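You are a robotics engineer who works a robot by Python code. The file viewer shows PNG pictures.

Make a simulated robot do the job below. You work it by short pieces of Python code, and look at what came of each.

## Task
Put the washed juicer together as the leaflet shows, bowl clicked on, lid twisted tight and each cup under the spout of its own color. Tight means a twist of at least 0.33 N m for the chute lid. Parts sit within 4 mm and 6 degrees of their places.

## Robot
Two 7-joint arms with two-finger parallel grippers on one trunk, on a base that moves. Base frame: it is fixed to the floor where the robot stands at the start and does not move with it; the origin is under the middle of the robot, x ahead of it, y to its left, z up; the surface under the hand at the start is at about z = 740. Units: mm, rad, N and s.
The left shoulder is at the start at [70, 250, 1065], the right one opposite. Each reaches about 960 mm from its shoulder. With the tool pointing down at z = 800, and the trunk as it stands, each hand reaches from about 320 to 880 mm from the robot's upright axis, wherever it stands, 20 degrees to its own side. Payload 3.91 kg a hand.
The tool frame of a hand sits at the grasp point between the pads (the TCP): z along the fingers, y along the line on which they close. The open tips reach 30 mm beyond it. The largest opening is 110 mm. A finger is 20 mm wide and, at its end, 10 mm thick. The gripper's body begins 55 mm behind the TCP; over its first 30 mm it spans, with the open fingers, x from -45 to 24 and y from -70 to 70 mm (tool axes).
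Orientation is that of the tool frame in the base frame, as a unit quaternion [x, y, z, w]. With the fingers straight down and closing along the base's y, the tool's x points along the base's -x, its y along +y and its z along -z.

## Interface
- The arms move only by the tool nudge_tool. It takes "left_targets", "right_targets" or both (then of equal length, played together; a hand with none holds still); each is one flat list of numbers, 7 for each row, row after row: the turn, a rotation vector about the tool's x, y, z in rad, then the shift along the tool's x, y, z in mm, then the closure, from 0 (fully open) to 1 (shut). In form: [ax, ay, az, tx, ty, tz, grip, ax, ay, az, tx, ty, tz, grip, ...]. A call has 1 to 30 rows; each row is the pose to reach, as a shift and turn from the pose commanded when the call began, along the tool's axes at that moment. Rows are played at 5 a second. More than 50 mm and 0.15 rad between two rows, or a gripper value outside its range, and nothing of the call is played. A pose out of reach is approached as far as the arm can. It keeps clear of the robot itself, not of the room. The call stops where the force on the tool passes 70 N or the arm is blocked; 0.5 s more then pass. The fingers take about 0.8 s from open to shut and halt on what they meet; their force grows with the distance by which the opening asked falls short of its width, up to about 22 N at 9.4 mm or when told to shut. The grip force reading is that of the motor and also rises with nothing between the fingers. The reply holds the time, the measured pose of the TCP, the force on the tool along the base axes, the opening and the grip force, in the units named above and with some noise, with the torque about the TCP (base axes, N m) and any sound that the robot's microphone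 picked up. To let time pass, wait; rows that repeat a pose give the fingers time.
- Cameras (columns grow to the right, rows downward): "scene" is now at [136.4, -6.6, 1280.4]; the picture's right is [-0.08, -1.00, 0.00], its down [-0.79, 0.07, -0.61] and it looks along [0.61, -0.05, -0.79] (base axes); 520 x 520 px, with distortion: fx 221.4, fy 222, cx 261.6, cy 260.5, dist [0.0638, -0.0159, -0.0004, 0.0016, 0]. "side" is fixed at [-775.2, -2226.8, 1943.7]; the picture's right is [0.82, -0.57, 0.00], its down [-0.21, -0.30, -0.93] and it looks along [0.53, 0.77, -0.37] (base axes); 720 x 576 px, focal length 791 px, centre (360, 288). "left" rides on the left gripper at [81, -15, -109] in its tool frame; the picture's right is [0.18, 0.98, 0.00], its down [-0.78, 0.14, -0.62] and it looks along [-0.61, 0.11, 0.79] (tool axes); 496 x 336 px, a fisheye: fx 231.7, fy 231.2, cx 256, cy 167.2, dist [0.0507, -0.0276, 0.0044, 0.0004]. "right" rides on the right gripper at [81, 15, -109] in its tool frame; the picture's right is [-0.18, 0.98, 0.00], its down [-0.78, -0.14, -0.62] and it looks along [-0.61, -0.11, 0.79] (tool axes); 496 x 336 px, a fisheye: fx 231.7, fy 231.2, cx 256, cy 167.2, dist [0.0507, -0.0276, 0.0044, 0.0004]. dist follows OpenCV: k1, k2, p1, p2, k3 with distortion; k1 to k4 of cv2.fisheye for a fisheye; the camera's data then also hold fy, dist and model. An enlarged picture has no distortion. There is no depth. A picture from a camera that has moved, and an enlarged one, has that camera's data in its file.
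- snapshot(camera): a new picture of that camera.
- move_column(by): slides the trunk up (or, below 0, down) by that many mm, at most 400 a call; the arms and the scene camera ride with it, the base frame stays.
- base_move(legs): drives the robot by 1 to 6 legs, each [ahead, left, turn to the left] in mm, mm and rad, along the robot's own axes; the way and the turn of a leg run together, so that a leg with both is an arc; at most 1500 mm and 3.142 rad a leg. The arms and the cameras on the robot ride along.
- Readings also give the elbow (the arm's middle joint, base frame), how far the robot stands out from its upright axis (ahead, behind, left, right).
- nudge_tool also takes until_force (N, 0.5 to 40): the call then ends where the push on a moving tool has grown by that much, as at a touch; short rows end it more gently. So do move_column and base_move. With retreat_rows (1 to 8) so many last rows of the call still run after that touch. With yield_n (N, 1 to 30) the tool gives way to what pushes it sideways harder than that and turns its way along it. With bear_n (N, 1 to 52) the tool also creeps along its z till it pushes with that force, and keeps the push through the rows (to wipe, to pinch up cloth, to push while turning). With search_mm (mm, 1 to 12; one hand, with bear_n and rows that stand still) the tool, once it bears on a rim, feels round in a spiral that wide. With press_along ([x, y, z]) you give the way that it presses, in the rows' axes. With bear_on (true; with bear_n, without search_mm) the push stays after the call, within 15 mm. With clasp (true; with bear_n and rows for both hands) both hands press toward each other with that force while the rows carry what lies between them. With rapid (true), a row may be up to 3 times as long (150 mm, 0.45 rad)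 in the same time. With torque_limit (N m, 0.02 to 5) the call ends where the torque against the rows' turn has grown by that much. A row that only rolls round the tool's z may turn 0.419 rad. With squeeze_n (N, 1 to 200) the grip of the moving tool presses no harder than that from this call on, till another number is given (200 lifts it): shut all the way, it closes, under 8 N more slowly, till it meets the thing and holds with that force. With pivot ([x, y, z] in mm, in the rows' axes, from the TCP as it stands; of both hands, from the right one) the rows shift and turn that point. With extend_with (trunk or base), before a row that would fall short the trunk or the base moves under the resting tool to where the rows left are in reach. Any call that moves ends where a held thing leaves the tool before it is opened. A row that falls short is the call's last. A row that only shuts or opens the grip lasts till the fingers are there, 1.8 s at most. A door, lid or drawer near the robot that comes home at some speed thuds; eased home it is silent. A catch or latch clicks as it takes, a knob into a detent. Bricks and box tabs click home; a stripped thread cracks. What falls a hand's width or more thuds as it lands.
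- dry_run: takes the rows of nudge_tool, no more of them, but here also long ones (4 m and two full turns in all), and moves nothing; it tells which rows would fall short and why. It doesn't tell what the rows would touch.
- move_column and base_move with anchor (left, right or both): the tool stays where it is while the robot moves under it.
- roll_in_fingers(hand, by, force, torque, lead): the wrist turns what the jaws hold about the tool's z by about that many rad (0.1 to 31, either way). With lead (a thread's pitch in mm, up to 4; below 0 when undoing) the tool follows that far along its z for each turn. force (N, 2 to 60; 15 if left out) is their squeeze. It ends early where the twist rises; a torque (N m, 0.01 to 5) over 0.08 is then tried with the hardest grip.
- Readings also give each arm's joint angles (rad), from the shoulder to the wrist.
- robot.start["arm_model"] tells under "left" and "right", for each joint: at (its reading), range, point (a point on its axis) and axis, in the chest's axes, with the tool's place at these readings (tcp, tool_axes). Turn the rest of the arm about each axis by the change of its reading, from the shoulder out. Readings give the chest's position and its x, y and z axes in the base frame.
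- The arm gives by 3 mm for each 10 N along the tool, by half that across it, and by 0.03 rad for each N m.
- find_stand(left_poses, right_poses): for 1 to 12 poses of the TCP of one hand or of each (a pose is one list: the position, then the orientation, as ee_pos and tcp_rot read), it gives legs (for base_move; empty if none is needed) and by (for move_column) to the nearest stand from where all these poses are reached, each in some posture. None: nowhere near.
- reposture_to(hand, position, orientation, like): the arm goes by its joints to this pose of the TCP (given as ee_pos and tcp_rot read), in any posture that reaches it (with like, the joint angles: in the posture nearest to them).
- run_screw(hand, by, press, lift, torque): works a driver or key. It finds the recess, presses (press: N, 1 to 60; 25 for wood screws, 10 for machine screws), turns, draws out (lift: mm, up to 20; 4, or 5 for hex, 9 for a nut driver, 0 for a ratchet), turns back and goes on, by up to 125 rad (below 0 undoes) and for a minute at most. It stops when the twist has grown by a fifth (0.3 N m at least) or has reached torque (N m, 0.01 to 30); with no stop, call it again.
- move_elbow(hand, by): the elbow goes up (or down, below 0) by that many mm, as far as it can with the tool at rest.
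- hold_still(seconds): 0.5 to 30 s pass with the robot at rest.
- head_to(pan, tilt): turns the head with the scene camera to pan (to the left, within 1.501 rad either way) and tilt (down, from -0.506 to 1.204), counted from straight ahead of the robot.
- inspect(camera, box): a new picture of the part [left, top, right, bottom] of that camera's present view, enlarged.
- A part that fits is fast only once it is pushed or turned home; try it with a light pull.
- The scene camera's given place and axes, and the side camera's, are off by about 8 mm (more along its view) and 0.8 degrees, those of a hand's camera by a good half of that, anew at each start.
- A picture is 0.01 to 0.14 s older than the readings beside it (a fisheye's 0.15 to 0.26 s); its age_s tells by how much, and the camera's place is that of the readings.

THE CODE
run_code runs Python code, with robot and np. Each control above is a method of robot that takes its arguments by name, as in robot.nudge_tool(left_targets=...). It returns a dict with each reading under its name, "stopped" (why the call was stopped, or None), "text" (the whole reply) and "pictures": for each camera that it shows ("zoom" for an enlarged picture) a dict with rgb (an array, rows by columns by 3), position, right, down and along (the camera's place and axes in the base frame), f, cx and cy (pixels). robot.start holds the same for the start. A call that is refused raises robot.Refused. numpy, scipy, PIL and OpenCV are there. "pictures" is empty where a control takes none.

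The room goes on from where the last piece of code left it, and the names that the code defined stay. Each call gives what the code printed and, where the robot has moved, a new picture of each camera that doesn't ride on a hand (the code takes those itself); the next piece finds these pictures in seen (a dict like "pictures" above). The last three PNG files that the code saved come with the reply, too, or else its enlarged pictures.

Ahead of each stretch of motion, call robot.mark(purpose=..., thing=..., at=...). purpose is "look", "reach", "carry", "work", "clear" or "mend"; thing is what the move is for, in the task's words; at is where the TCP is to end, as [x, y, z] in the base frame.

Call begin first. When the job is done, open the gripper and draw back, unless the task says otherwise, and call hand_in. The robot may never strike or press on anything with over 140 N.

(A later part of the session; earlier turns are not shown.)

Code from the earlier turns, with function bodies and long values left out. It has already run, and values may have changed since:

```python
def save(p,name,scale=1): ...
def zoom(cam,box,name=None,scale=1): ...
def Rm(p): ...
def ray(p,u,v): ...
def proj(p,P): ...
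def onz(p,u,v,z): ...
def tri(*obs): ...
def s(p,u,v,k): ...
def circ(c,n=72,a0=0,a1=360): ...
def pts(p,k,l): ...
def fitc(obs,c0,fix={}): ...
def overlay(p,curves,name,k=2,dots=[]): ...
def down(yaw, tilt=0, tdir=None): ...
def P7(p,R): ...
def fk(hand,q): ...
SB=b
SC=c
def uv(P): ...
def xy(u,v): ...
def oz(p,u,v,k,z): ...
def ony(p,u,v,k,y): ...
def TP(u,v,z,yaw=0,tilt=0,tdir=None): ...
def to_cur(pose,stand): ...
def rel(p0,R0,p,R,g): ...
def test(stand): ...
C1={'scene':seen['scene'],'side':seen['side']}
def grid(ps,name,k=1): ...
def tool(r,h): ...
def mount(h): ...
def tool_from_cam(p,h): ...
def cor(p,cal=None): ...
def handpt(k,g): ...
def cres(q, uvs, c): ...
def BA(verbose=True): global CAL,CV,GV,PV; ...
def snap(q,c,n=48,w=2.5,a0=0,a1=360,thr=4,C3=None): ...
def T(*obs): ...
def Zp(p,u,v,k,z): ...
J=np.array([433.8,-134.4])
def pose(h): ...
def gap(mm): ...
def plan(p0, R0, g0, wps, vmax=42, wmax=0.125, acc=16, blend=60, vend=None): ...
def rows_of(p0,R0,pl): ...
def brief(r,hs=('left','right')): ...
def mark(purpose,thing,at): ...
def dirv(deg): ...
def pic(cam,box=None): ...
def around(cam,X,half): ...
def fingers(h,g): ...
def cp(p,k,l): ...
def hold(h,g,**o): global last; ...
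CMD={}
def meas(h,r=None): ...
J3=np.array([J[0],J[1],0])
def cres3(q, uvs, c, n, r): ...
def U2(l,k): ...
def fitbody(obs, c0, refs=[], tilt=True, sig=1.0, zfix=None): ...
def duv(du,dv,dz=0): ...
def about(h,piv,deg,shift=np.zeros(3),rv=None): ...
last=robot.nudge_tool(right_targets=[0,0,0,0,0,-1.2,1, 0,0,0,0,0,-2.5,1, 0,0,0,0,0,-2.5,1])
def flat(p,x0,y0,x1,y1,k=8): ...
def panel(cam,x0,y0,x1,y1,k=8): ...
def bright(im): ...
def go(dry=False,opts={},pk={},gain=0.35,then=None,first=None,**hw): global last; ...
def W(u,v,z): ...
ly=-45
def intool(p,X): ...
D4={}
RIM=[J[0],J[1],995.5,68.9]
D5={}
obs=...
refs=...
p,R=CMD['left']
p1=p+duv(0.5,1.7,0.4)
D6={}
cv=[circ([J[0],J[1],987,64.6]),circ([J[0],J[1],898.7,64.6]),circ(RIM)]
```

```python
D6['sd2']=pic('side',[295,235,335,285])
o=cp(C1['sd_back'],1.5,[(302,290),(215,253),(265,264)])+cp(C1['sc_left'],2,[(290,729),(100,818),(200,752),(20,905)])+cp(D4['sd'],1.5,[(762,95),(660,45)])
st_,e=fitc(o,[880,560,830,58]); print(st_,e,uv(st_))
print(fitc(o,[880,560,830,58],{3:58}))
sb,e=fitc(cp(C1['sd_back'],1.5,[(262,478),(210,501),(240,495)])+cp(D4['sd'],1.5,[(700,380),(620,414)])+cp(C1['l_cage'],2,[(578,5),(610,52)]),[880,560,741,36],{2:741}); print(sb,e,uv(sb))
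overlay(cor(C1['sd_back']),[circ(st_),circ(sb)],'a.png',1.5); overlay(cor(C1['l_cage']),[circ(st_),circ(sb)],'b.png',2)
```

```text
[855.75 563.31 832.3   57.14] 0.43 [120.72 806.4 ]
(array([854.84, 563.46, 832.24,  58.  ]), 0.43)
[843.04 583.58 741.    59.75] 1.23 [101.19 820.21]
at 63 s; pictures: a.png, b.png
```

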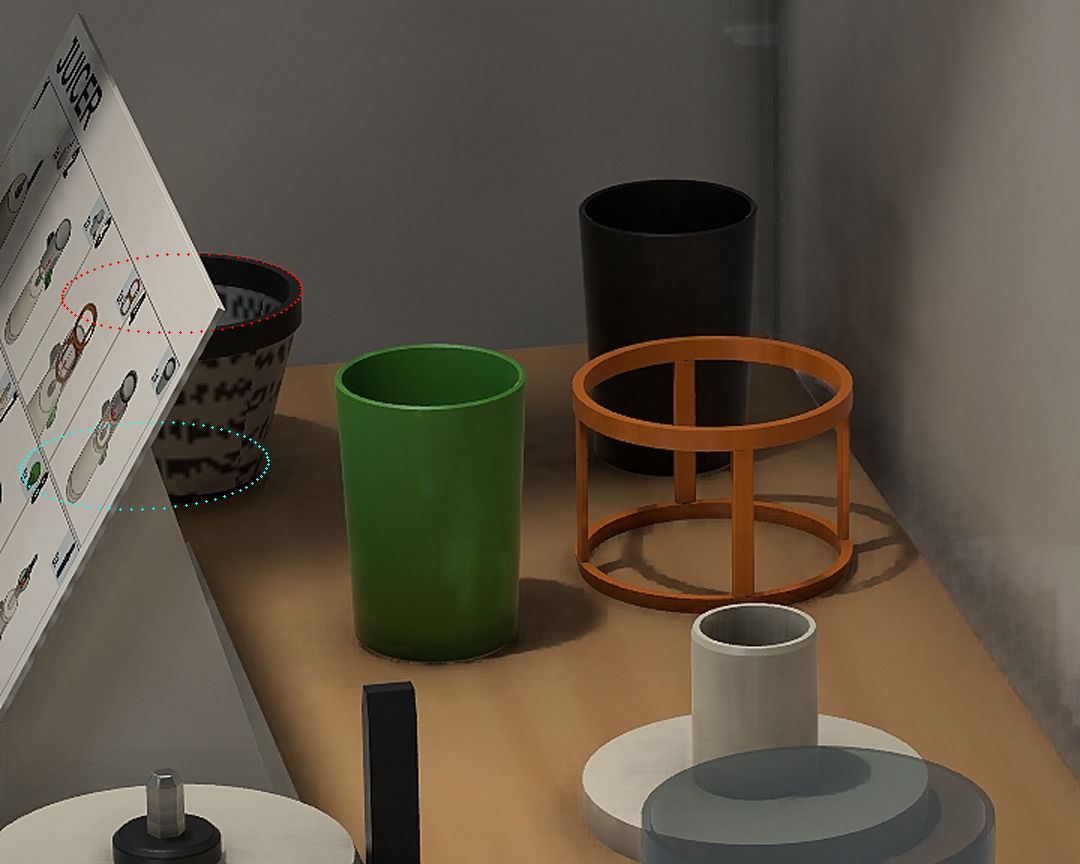

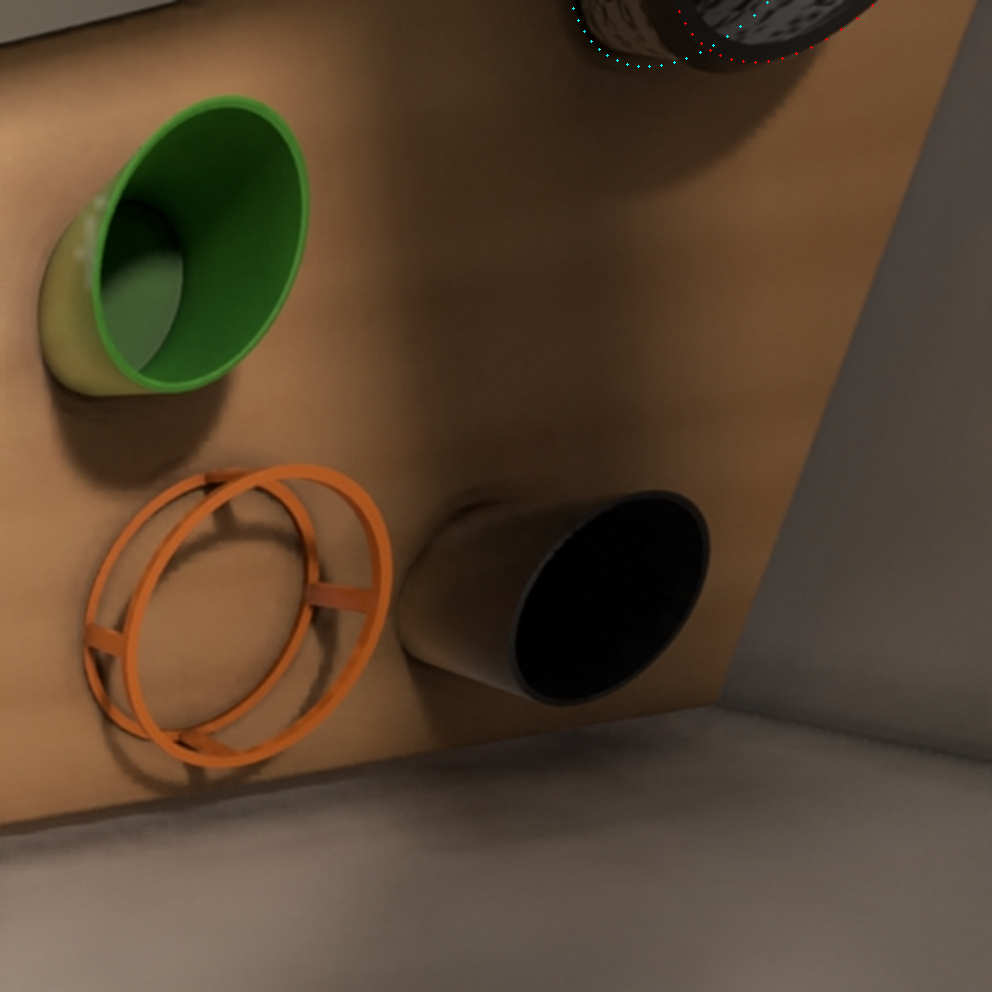

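```python
p,R=CMD['left']; sc_=np.array([855.5,563.3,0])
mark('clear','wiper cage',p+[0,0,90])
go(left=[(p+[0,0,95],R,gap(84),50),(W(60,330,1120),R,gap(76),80),(W(100,640,1120),R,gap(70))],first={'left':gap(86)},pk=dict(vend=40))
mark('reach','strainer',sc_+[0,0,890])
go(left=[(sc_+[0,0,1110],down(ly),gap(70),70),(sc_+[0,0,890],down(ly),gap(70))],pk=dict(acc=40,vend=10))
E1={}
E1['l']=pic('left',[130,20,380,200]); E1['sd']=around('side',J3+[0,0,960],40); E1['sc']=around('scene',J3+[0,0,960],45)
overlay(cor(E1['l']),[circ(st_)],'a.png')
cv=[circ([J[0],J[1],990,64.6]),circ([J[0],J[1],901.7,64.6]),circ(RIM)]
overlay(cor(E1['sd']),cv,'b.png',1.5); overlay(cor(E1['sc']),cv,'c.png')
```

```text
DRY 20 rows: left hand would fall short: row 14, 15, 16, 17, 18, 19, 20 (row 14: joint 4 at its end (1 is at the shoulder); short by 22.0 mm and 0.0 rad; another posture of the arm reaches the last pose; with extend_with the robot looks for a place from which the rows are in reach)
DRY 27 rows: left hand would fall short: row 11, 12, 13, 14, 15, 16, 17 (row 11: joint 4 at its end (1 is at the shoulder); short by 18.0 mm and 0.0 rad; another posture of the arm reaches the last pose; with extend_with the robot looks for a place from which the rows are in reach)
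at 65 s; pictures: scene, side, a.png, b.png, c.png
```

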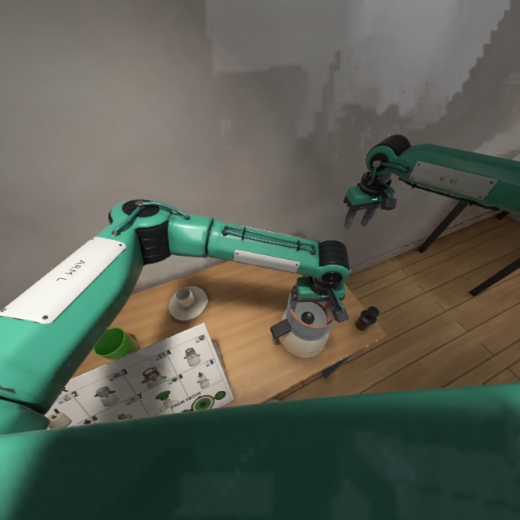

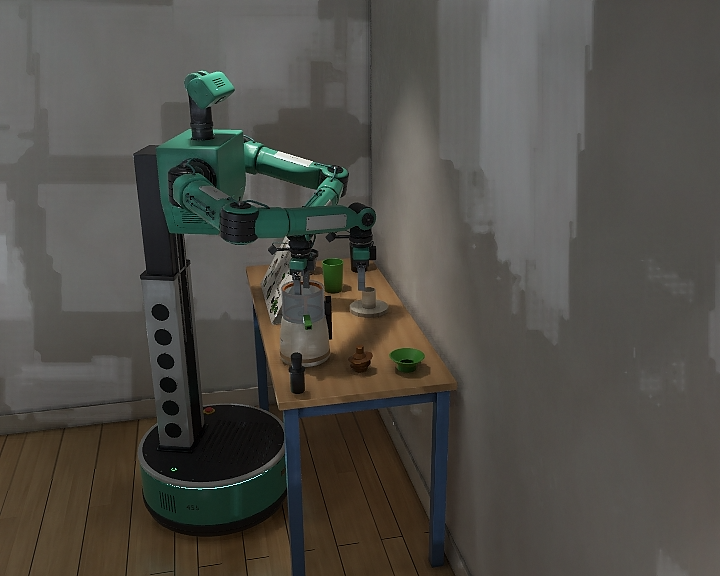

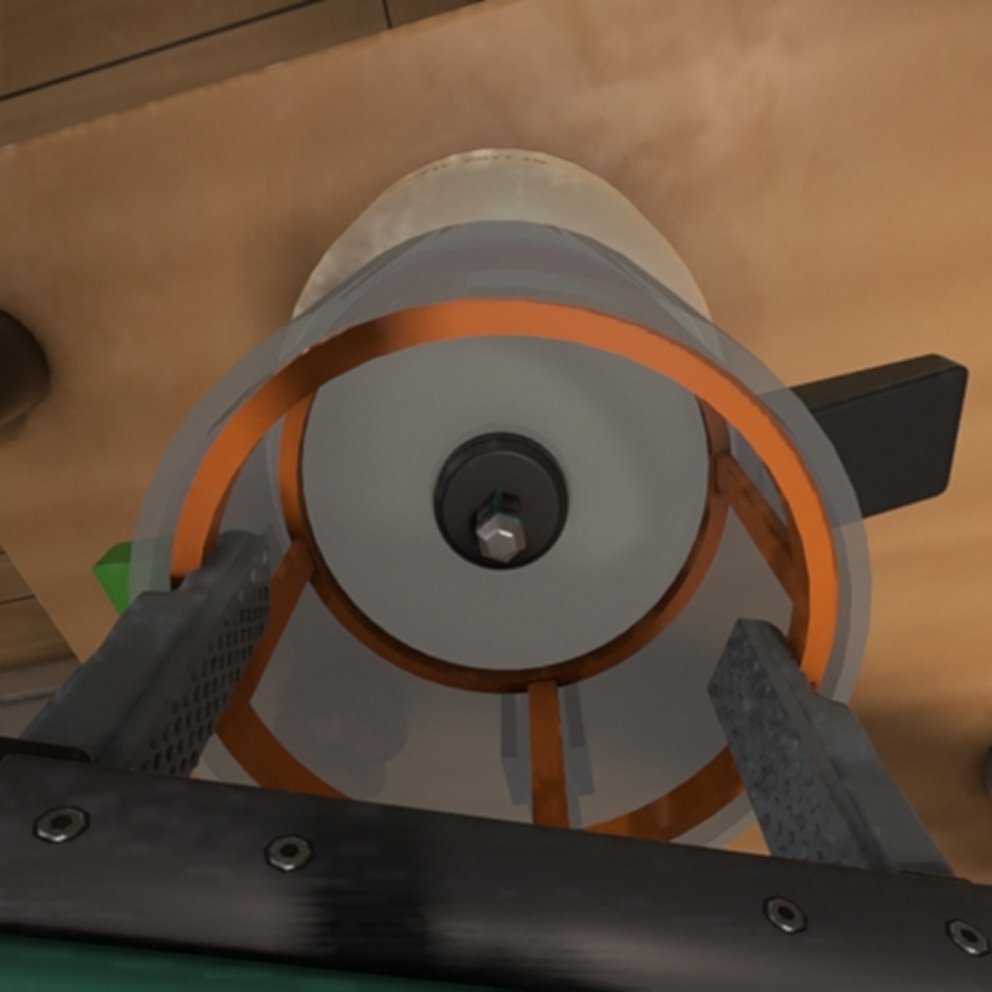

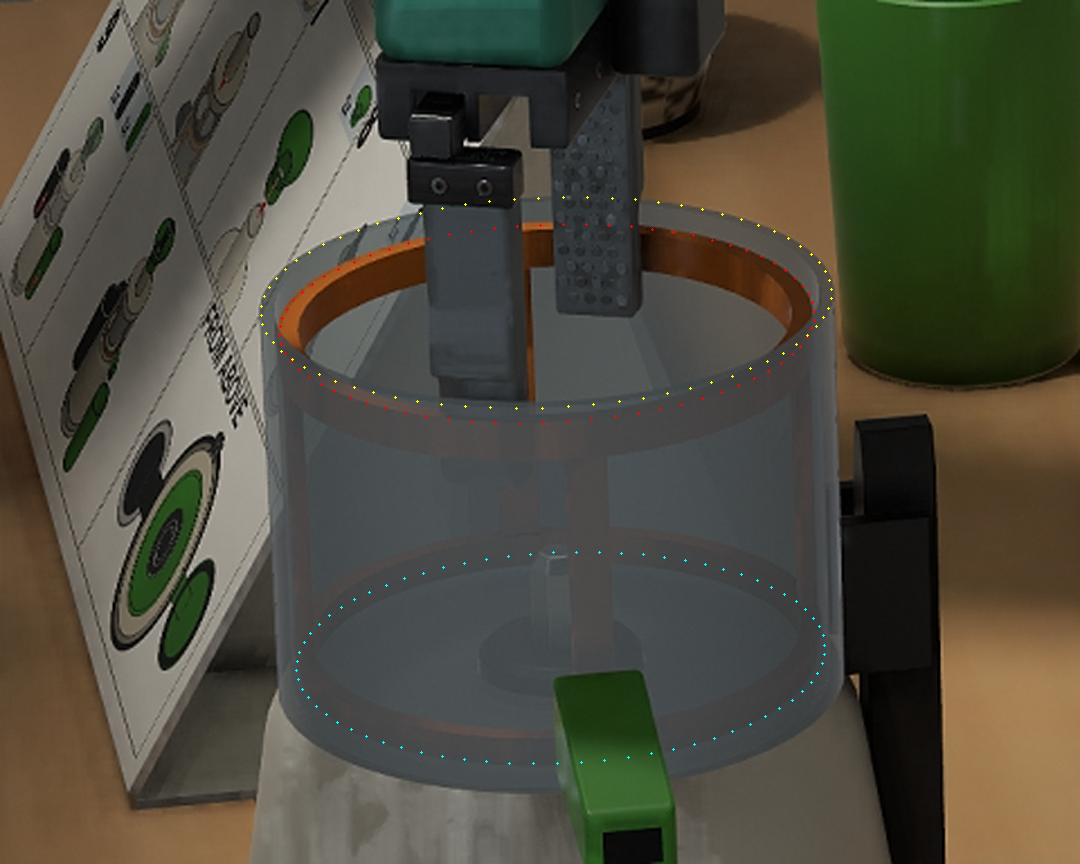

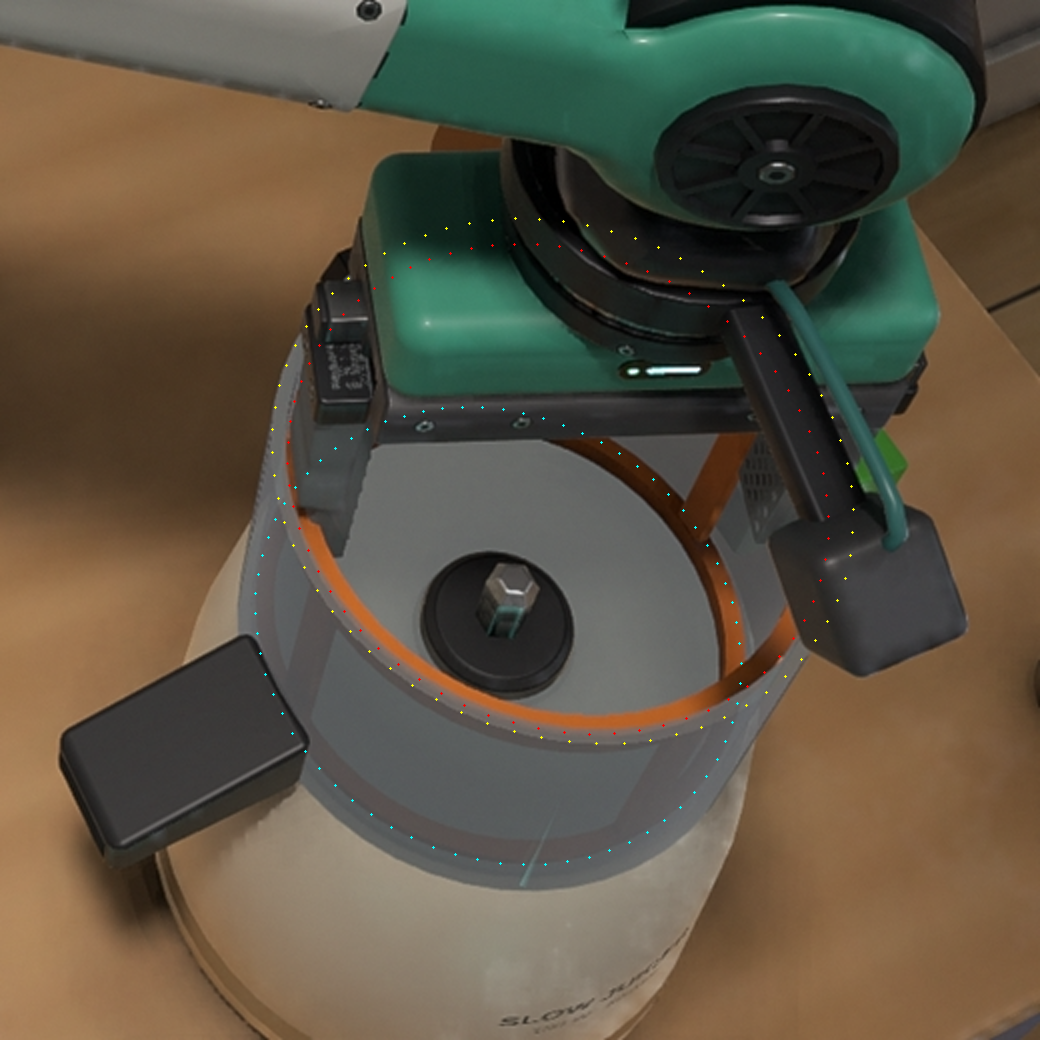

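```python
_go=go
def go(**k):
    r=_go(**k)
    if r is None and not k.get('dry'): raise RuntimeError('not in reach, nothing moved')
    return r
p,R=CMD['left']
mark('clear','wiper cage',W(190,520,1100))
go(left=[(p+[0,0,90],R,gap(86),45),(W(175,320,1105),R,gap(76),80),(W(190,520,1100),R,gap(70))],first={'left':gap(86)},pk=dict(vend=40))
assert last['stopped'] is None
mark('reach','strainer',sc_+[0,0,890])
go(left=[(W(185,700,1095),R,gap(70),80),(sc_+[0,0,1040],down(ly),gap(70),50),(sc_+[0,0,890],down(ly),gap(70))],pk=dict(acc=40,vend=10))
E1={}
E1['l']=pic('left',[130,20,380,200]); E1['sd']=around('side',J3+[0,0,960],40); E1['sc']=around('scene',J3+[0,0,960],45)
overlay(cor(E1['l']),[circ(st_)],'a.png')
overlay(cor(E1['sd']),cv,'b.png',1.5); overlay(cor(E1['sc']),cv,'c.png')
```

```text
left pos [805.9, 272.6, 1100.0] F [0.0, -1.3, 0.2] T [0.02, 0.02, 0.03] gap 70.0 gf 0.0 q [1.532, 1.395, -1.689, 2.265, 1.459, -1.461, 0.829] elbow [798.2, 640.9, 1338.0]
stopped: None | clock 70.6 | ["left joints allow a turn about the tool's z of: [3.84, -2.094]"]
left meas [ 805.88  272.4  1099.63] err [-3.52  0.08 -0.37] [ 0.35 -0.    0.17]
left pos [855.1, 565.0, 889.1] F [-0.7, 0.8, -1.2] T [0.01, -0.01, -0.03] gap 70.0 gf 0.1 q [1.403, 1.801, -2.227, 1.866, 1.318, -0.782, 0.108] elbow [676.7, 755.3, 1347.7]
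stopped: None | clock 73.8 | ["left joints allow a turn about the tool's z of: [3.142, -2.967]"]
left meas [855.39 565.07 888.87] err [-0.11  1.77 -1.13] [ 0.01  0.16 -0.06]
at 74 s; pictures: scene, side, a.png, b.png, c.png
```

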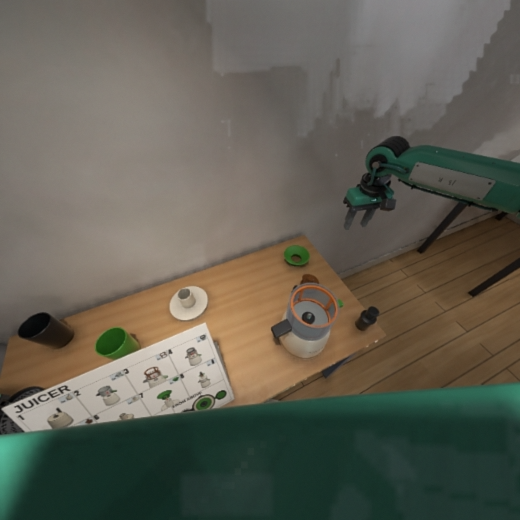

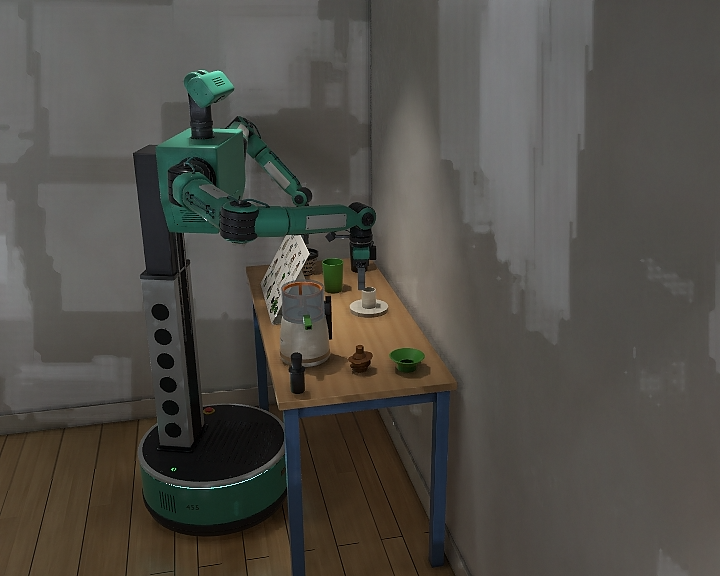

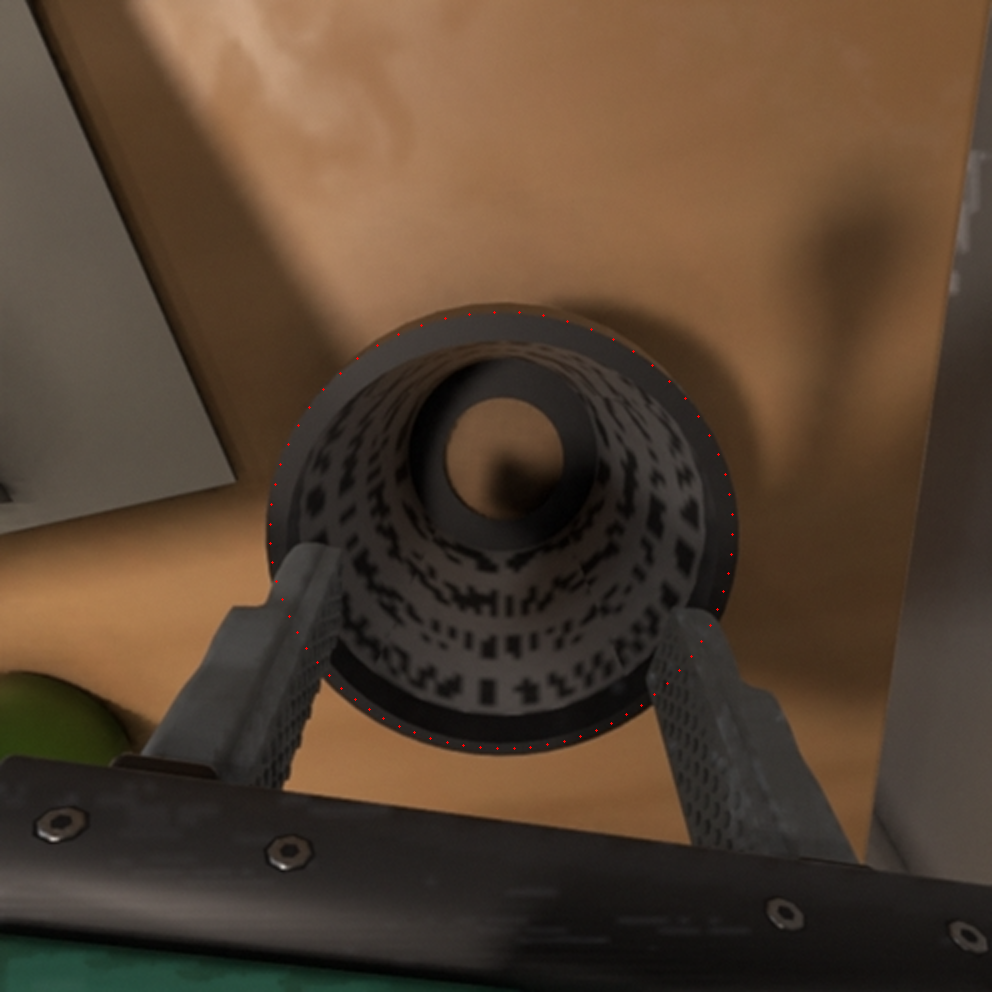

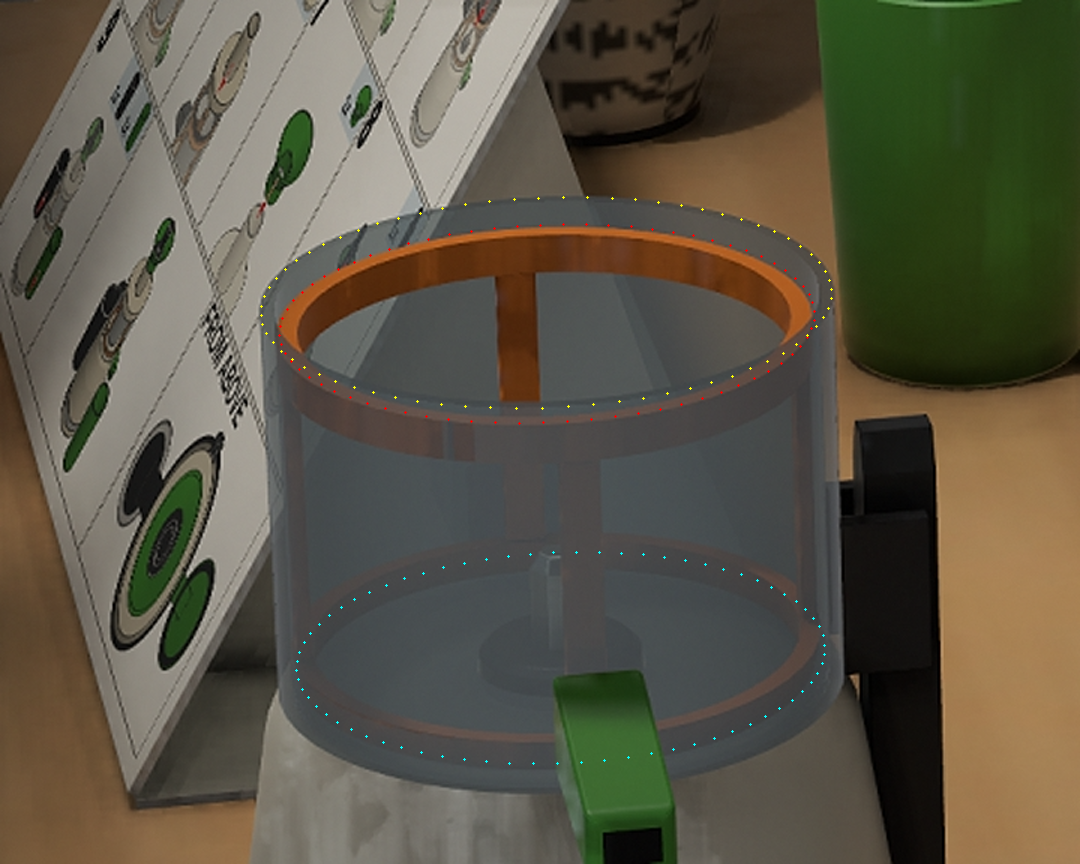

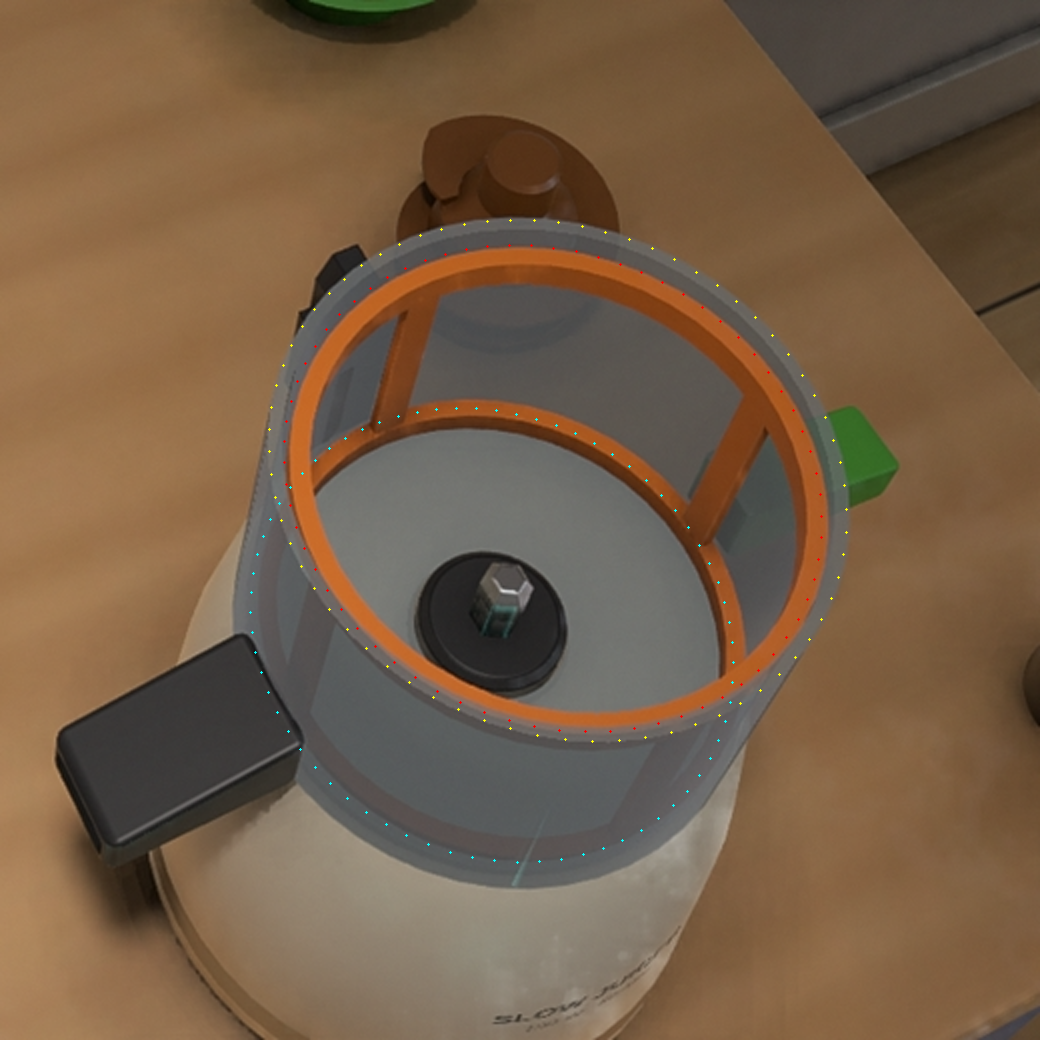

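```python
print('wall',[uv(Zp(SC,u,v,2,0)) for u,v in [(320,482),(215,620),(80,805)]])
SB['cam']='side'; SB['stand']=1
print([uv(Zp(SB,u,v,1.5,0)) for u,v in [(10,448),(440,398)]], 'elbow',uv(last['left_elbow']),last['stands out'])
print('corner',T((C1['l_cage'],720,703,2),(C1['sd_back'],800,372,1.5)))
q=E1['l']
c,e=fitc(cp(q,2,[(266,530),(738,530),(500,755),(500,312),(380,726),(640,717)])+cp(C1['sd_back'],1.5,[(302,290),(215,253),(265,264)])+cp(D4['sd'],1.5,[(762,95),(660,45)]),st_); print('rim',c,e,intool(q,c))
ci,e=fitc(cp(q,2,[(500,342),(500,741),(400,716),(620,716),(286,530)]),c,{2:c[2]}); print('rim inner',ci,e)
cl,e=fitc(cp(q,2,[(500,715),(300,520),(706,530),(400,685),(620,675)]),[c[0],c[1],820,52],{0:c[0],1:c[1]}); print('rim lower inner',cl,e)
ch,e=fitc(cp(q,2,[(445,458),(564,458),(503,397),(503,519)]),[c[0],c[1],744,20],{2:744}); print('hole',ch,e,intool(q,ch))
cf,e=fitc(cp(q,2,[(410,458),(597,458),(503,358),(503,551)]),[c[0],c[1],744,30],{2:744}); print('floor',cf,e)
zoom('side',[215,100,325,200],'a.png',1.5)
```

```text
wall [array([101.11, 996.74]), array([-254.78,  998.83]), array([-594.76,  990.87])]
[array([-923.7,  998.6]), array([-205.09, 1000.58])] elbow [-118.46  914.62] [681.0, 290.0, 708.0, 633.0]
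corner (array([1230.82,  595.3 ,  701.25]), [8.4, 8.4])
rim [856.05 563.01 832.92  57.89] 0.99 [-1.93 -1.19 55.7 ]
rim inner [857.3  563.41 832.92  53.49] 0.7
rim lower inner [856.05 563.01 818.94  53.29] 0.53
hole [856.12 563.81 744.    20.72] 0.04 [ -1.7   -0.46 144.63]
floor [856.23 563.3  744.    32.63] 0.13
at 74 s; pictures: a.png
```

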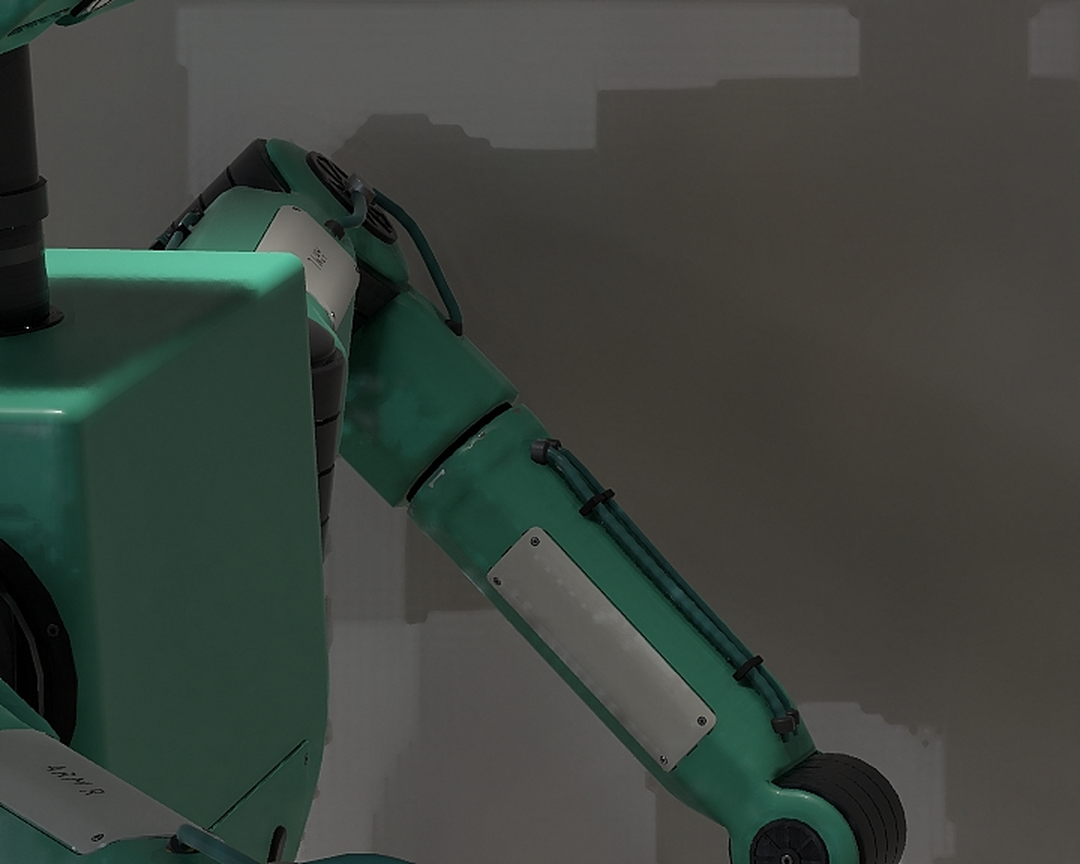

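```python
p,R=CMD['left']; t=p+R.apply([-1.6,-0.7,39.7])
mark('reach','strainer',t)
go(left=[(t,R,gap(70))],then={'left':gap(100)},pk=dict(acc=10))
assert 83<last['left_finger_gap']<92 and last['stopped'] is None
p,R=CMD['left']; zpick=p[2]
mark('carry','strainer',J3+[0,0,1115])
go(left=[(p+[0,0,25],R,gap(100),15),(p+duv(20,0,70),R,gap(100))],pk=dict(acc=14))
E2={}; E2['l']=pic('left',[130,20,380,200]); t=CMD['left'][0]
overlay(cor(E2['l']),[circ([t[0],t[1],t[2]-16,57.9]),circ([t[0],t[1],t[2]-16-89,20.7])],'a.png'); print(uv(last['left_elbow']))
```

```text
left pos [855.4, 562.6, 849.4] F [-0.8, 0.5, -0.7] T [0.03, 0.0, 0.01] gap 87.1 gf 0.0 q [1.269, 1.681, -2.234, 1.789, 1.325, -0.63, 0.171] elbow [714.9, 729.1, 1343.9]
stopped: None | clock 79.7 | ["left joints allow a turn about the tool's z of: [3.142, -2.793]"]
left meas [855.05 562.75 849.46] err [-1.01  0.45 -0.44] [-0.07  0.3  -0.11]
left pos [874.6, 554.7, 920.8] F [0.2, 0.1, -1.0] T [-0.02, -0.01, 0.02] gap 87.1 gf 0.0 q [1.306, 1.805, -2.046, 1.876, 1.384, -0.857, 0.075] elbow [676.7, 752.7, 1358.1]
stopped: None | clock 81.5 | ["left joints allow a turn about the tool's z of: [2.967, -2.967]"]
left meas [874.41 555.33 919.99] err [0.25 0.58 0.24] [-0.04  0.16 -0.01]
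[-117.46  912.22]
at 82 s; pictures: scene, side, a.png
```

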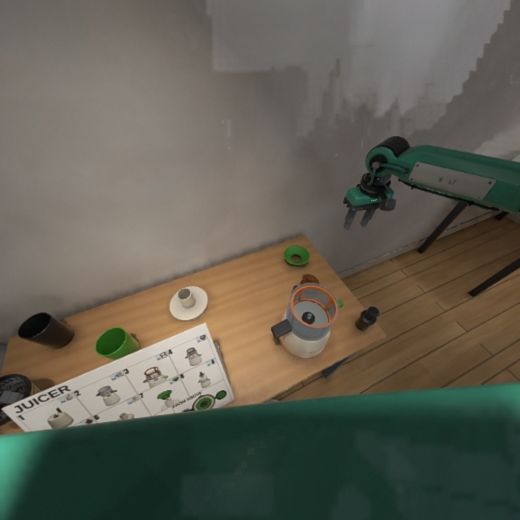

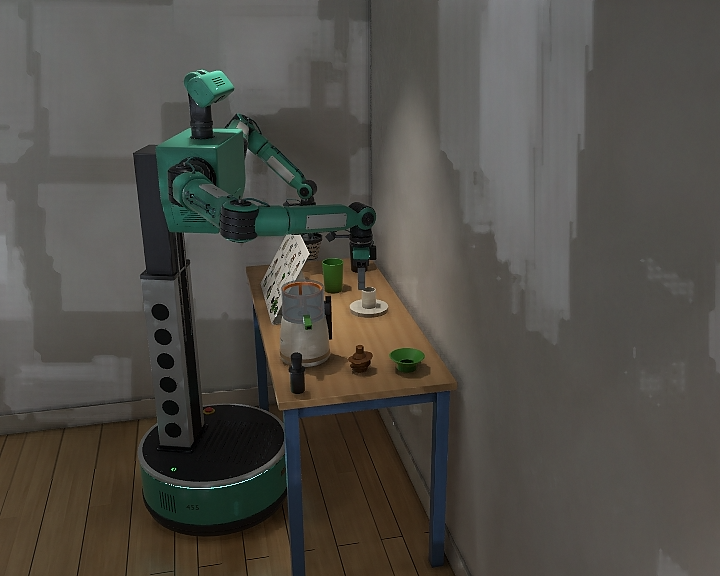

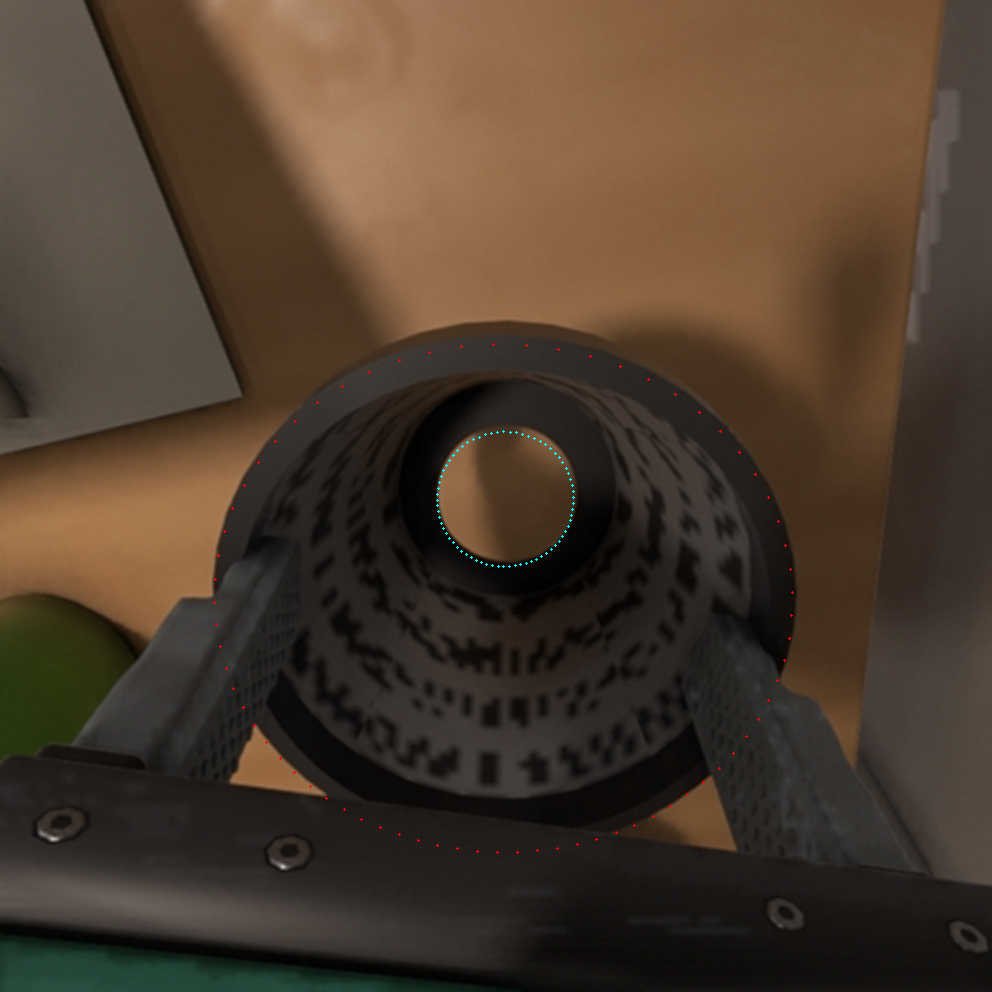

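```python
JL=np.array([434.9,-133.2,0]); g=gap(100)
mark('carry','strainer',JL+[0,0,1010])
go(left=[(W(215,740,1050),down(ly),g,70),(W(215,400,1140),down(ly),g,100),(JL+[0,0,1135],down(ly),g,0)],pk=dict(vend=22,vmax=44))
assert last['stopped'] is None
go(left=[(JL+[0,0,1025],down(ly),g)],pk=dict(vend=8))
E3={}
E3['l']=pic('left',[150,40,370,200]); E3['sd']=around('side',J3+[0,0,960],40); E3['sc']=around('scene',J3+[0,0,960],45)
t=CMD['left'][0]
cv=[circ([J[0],J[1],t[2]-16,57.9]),circ([J[0],J[1],t[2]-105,20.7]),circ(RIM),circ([J[0],J[1],989.5,59.8])]
overlay(cor(E3['l']),cv,'a.png'); overlay(cor(E3['sd']),cv,'b.png',1.5); overlay(cor(E3['sc']),cv,'c.png')
```

```text
left pos [434.7, -135.4, 1134.6] F [-0.4, 0.4, -1.1] T [0.01, 0.02, 0.0] gap 87.1 gf 0.0 q [1.527, -0.103, -1.574, 1.686, 1.52, -1.576, 1.74] elbow [721.7, 99.6, 1322.5]
stopped: None | clock 88.5 | ["left joints allow a turn about the tool's z of: [4.712, -1.222]"]
left meas [ 434.58 -135.18 1133.68] err [-0.32 -1.98 -1.32] [-0.09 -0.05 -0.06]
left pos [435.0, -134.3, 1024.7] F [-0.2, -0.5, -0.5] T [0.0, -0.04, -0.03] gap 87.1 gf 0.1 q [1.381, -0.106, -1.73, 1.641, 1.365, -1.449, 1.724] elbow [714.9, 106.9, 1266.5]
stopped: None | clock 90.5 | ["left joints allow a turn about the tool's z of: [4.712, -1.571]"]
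left meas [ 435.05 -133.13 1024.74] err [ 0.15  0.07 -0.26] [ 0.01 -0.14 -0.02]
at 92 s; pictures: scene, side, a.png, b.png, c.png
```

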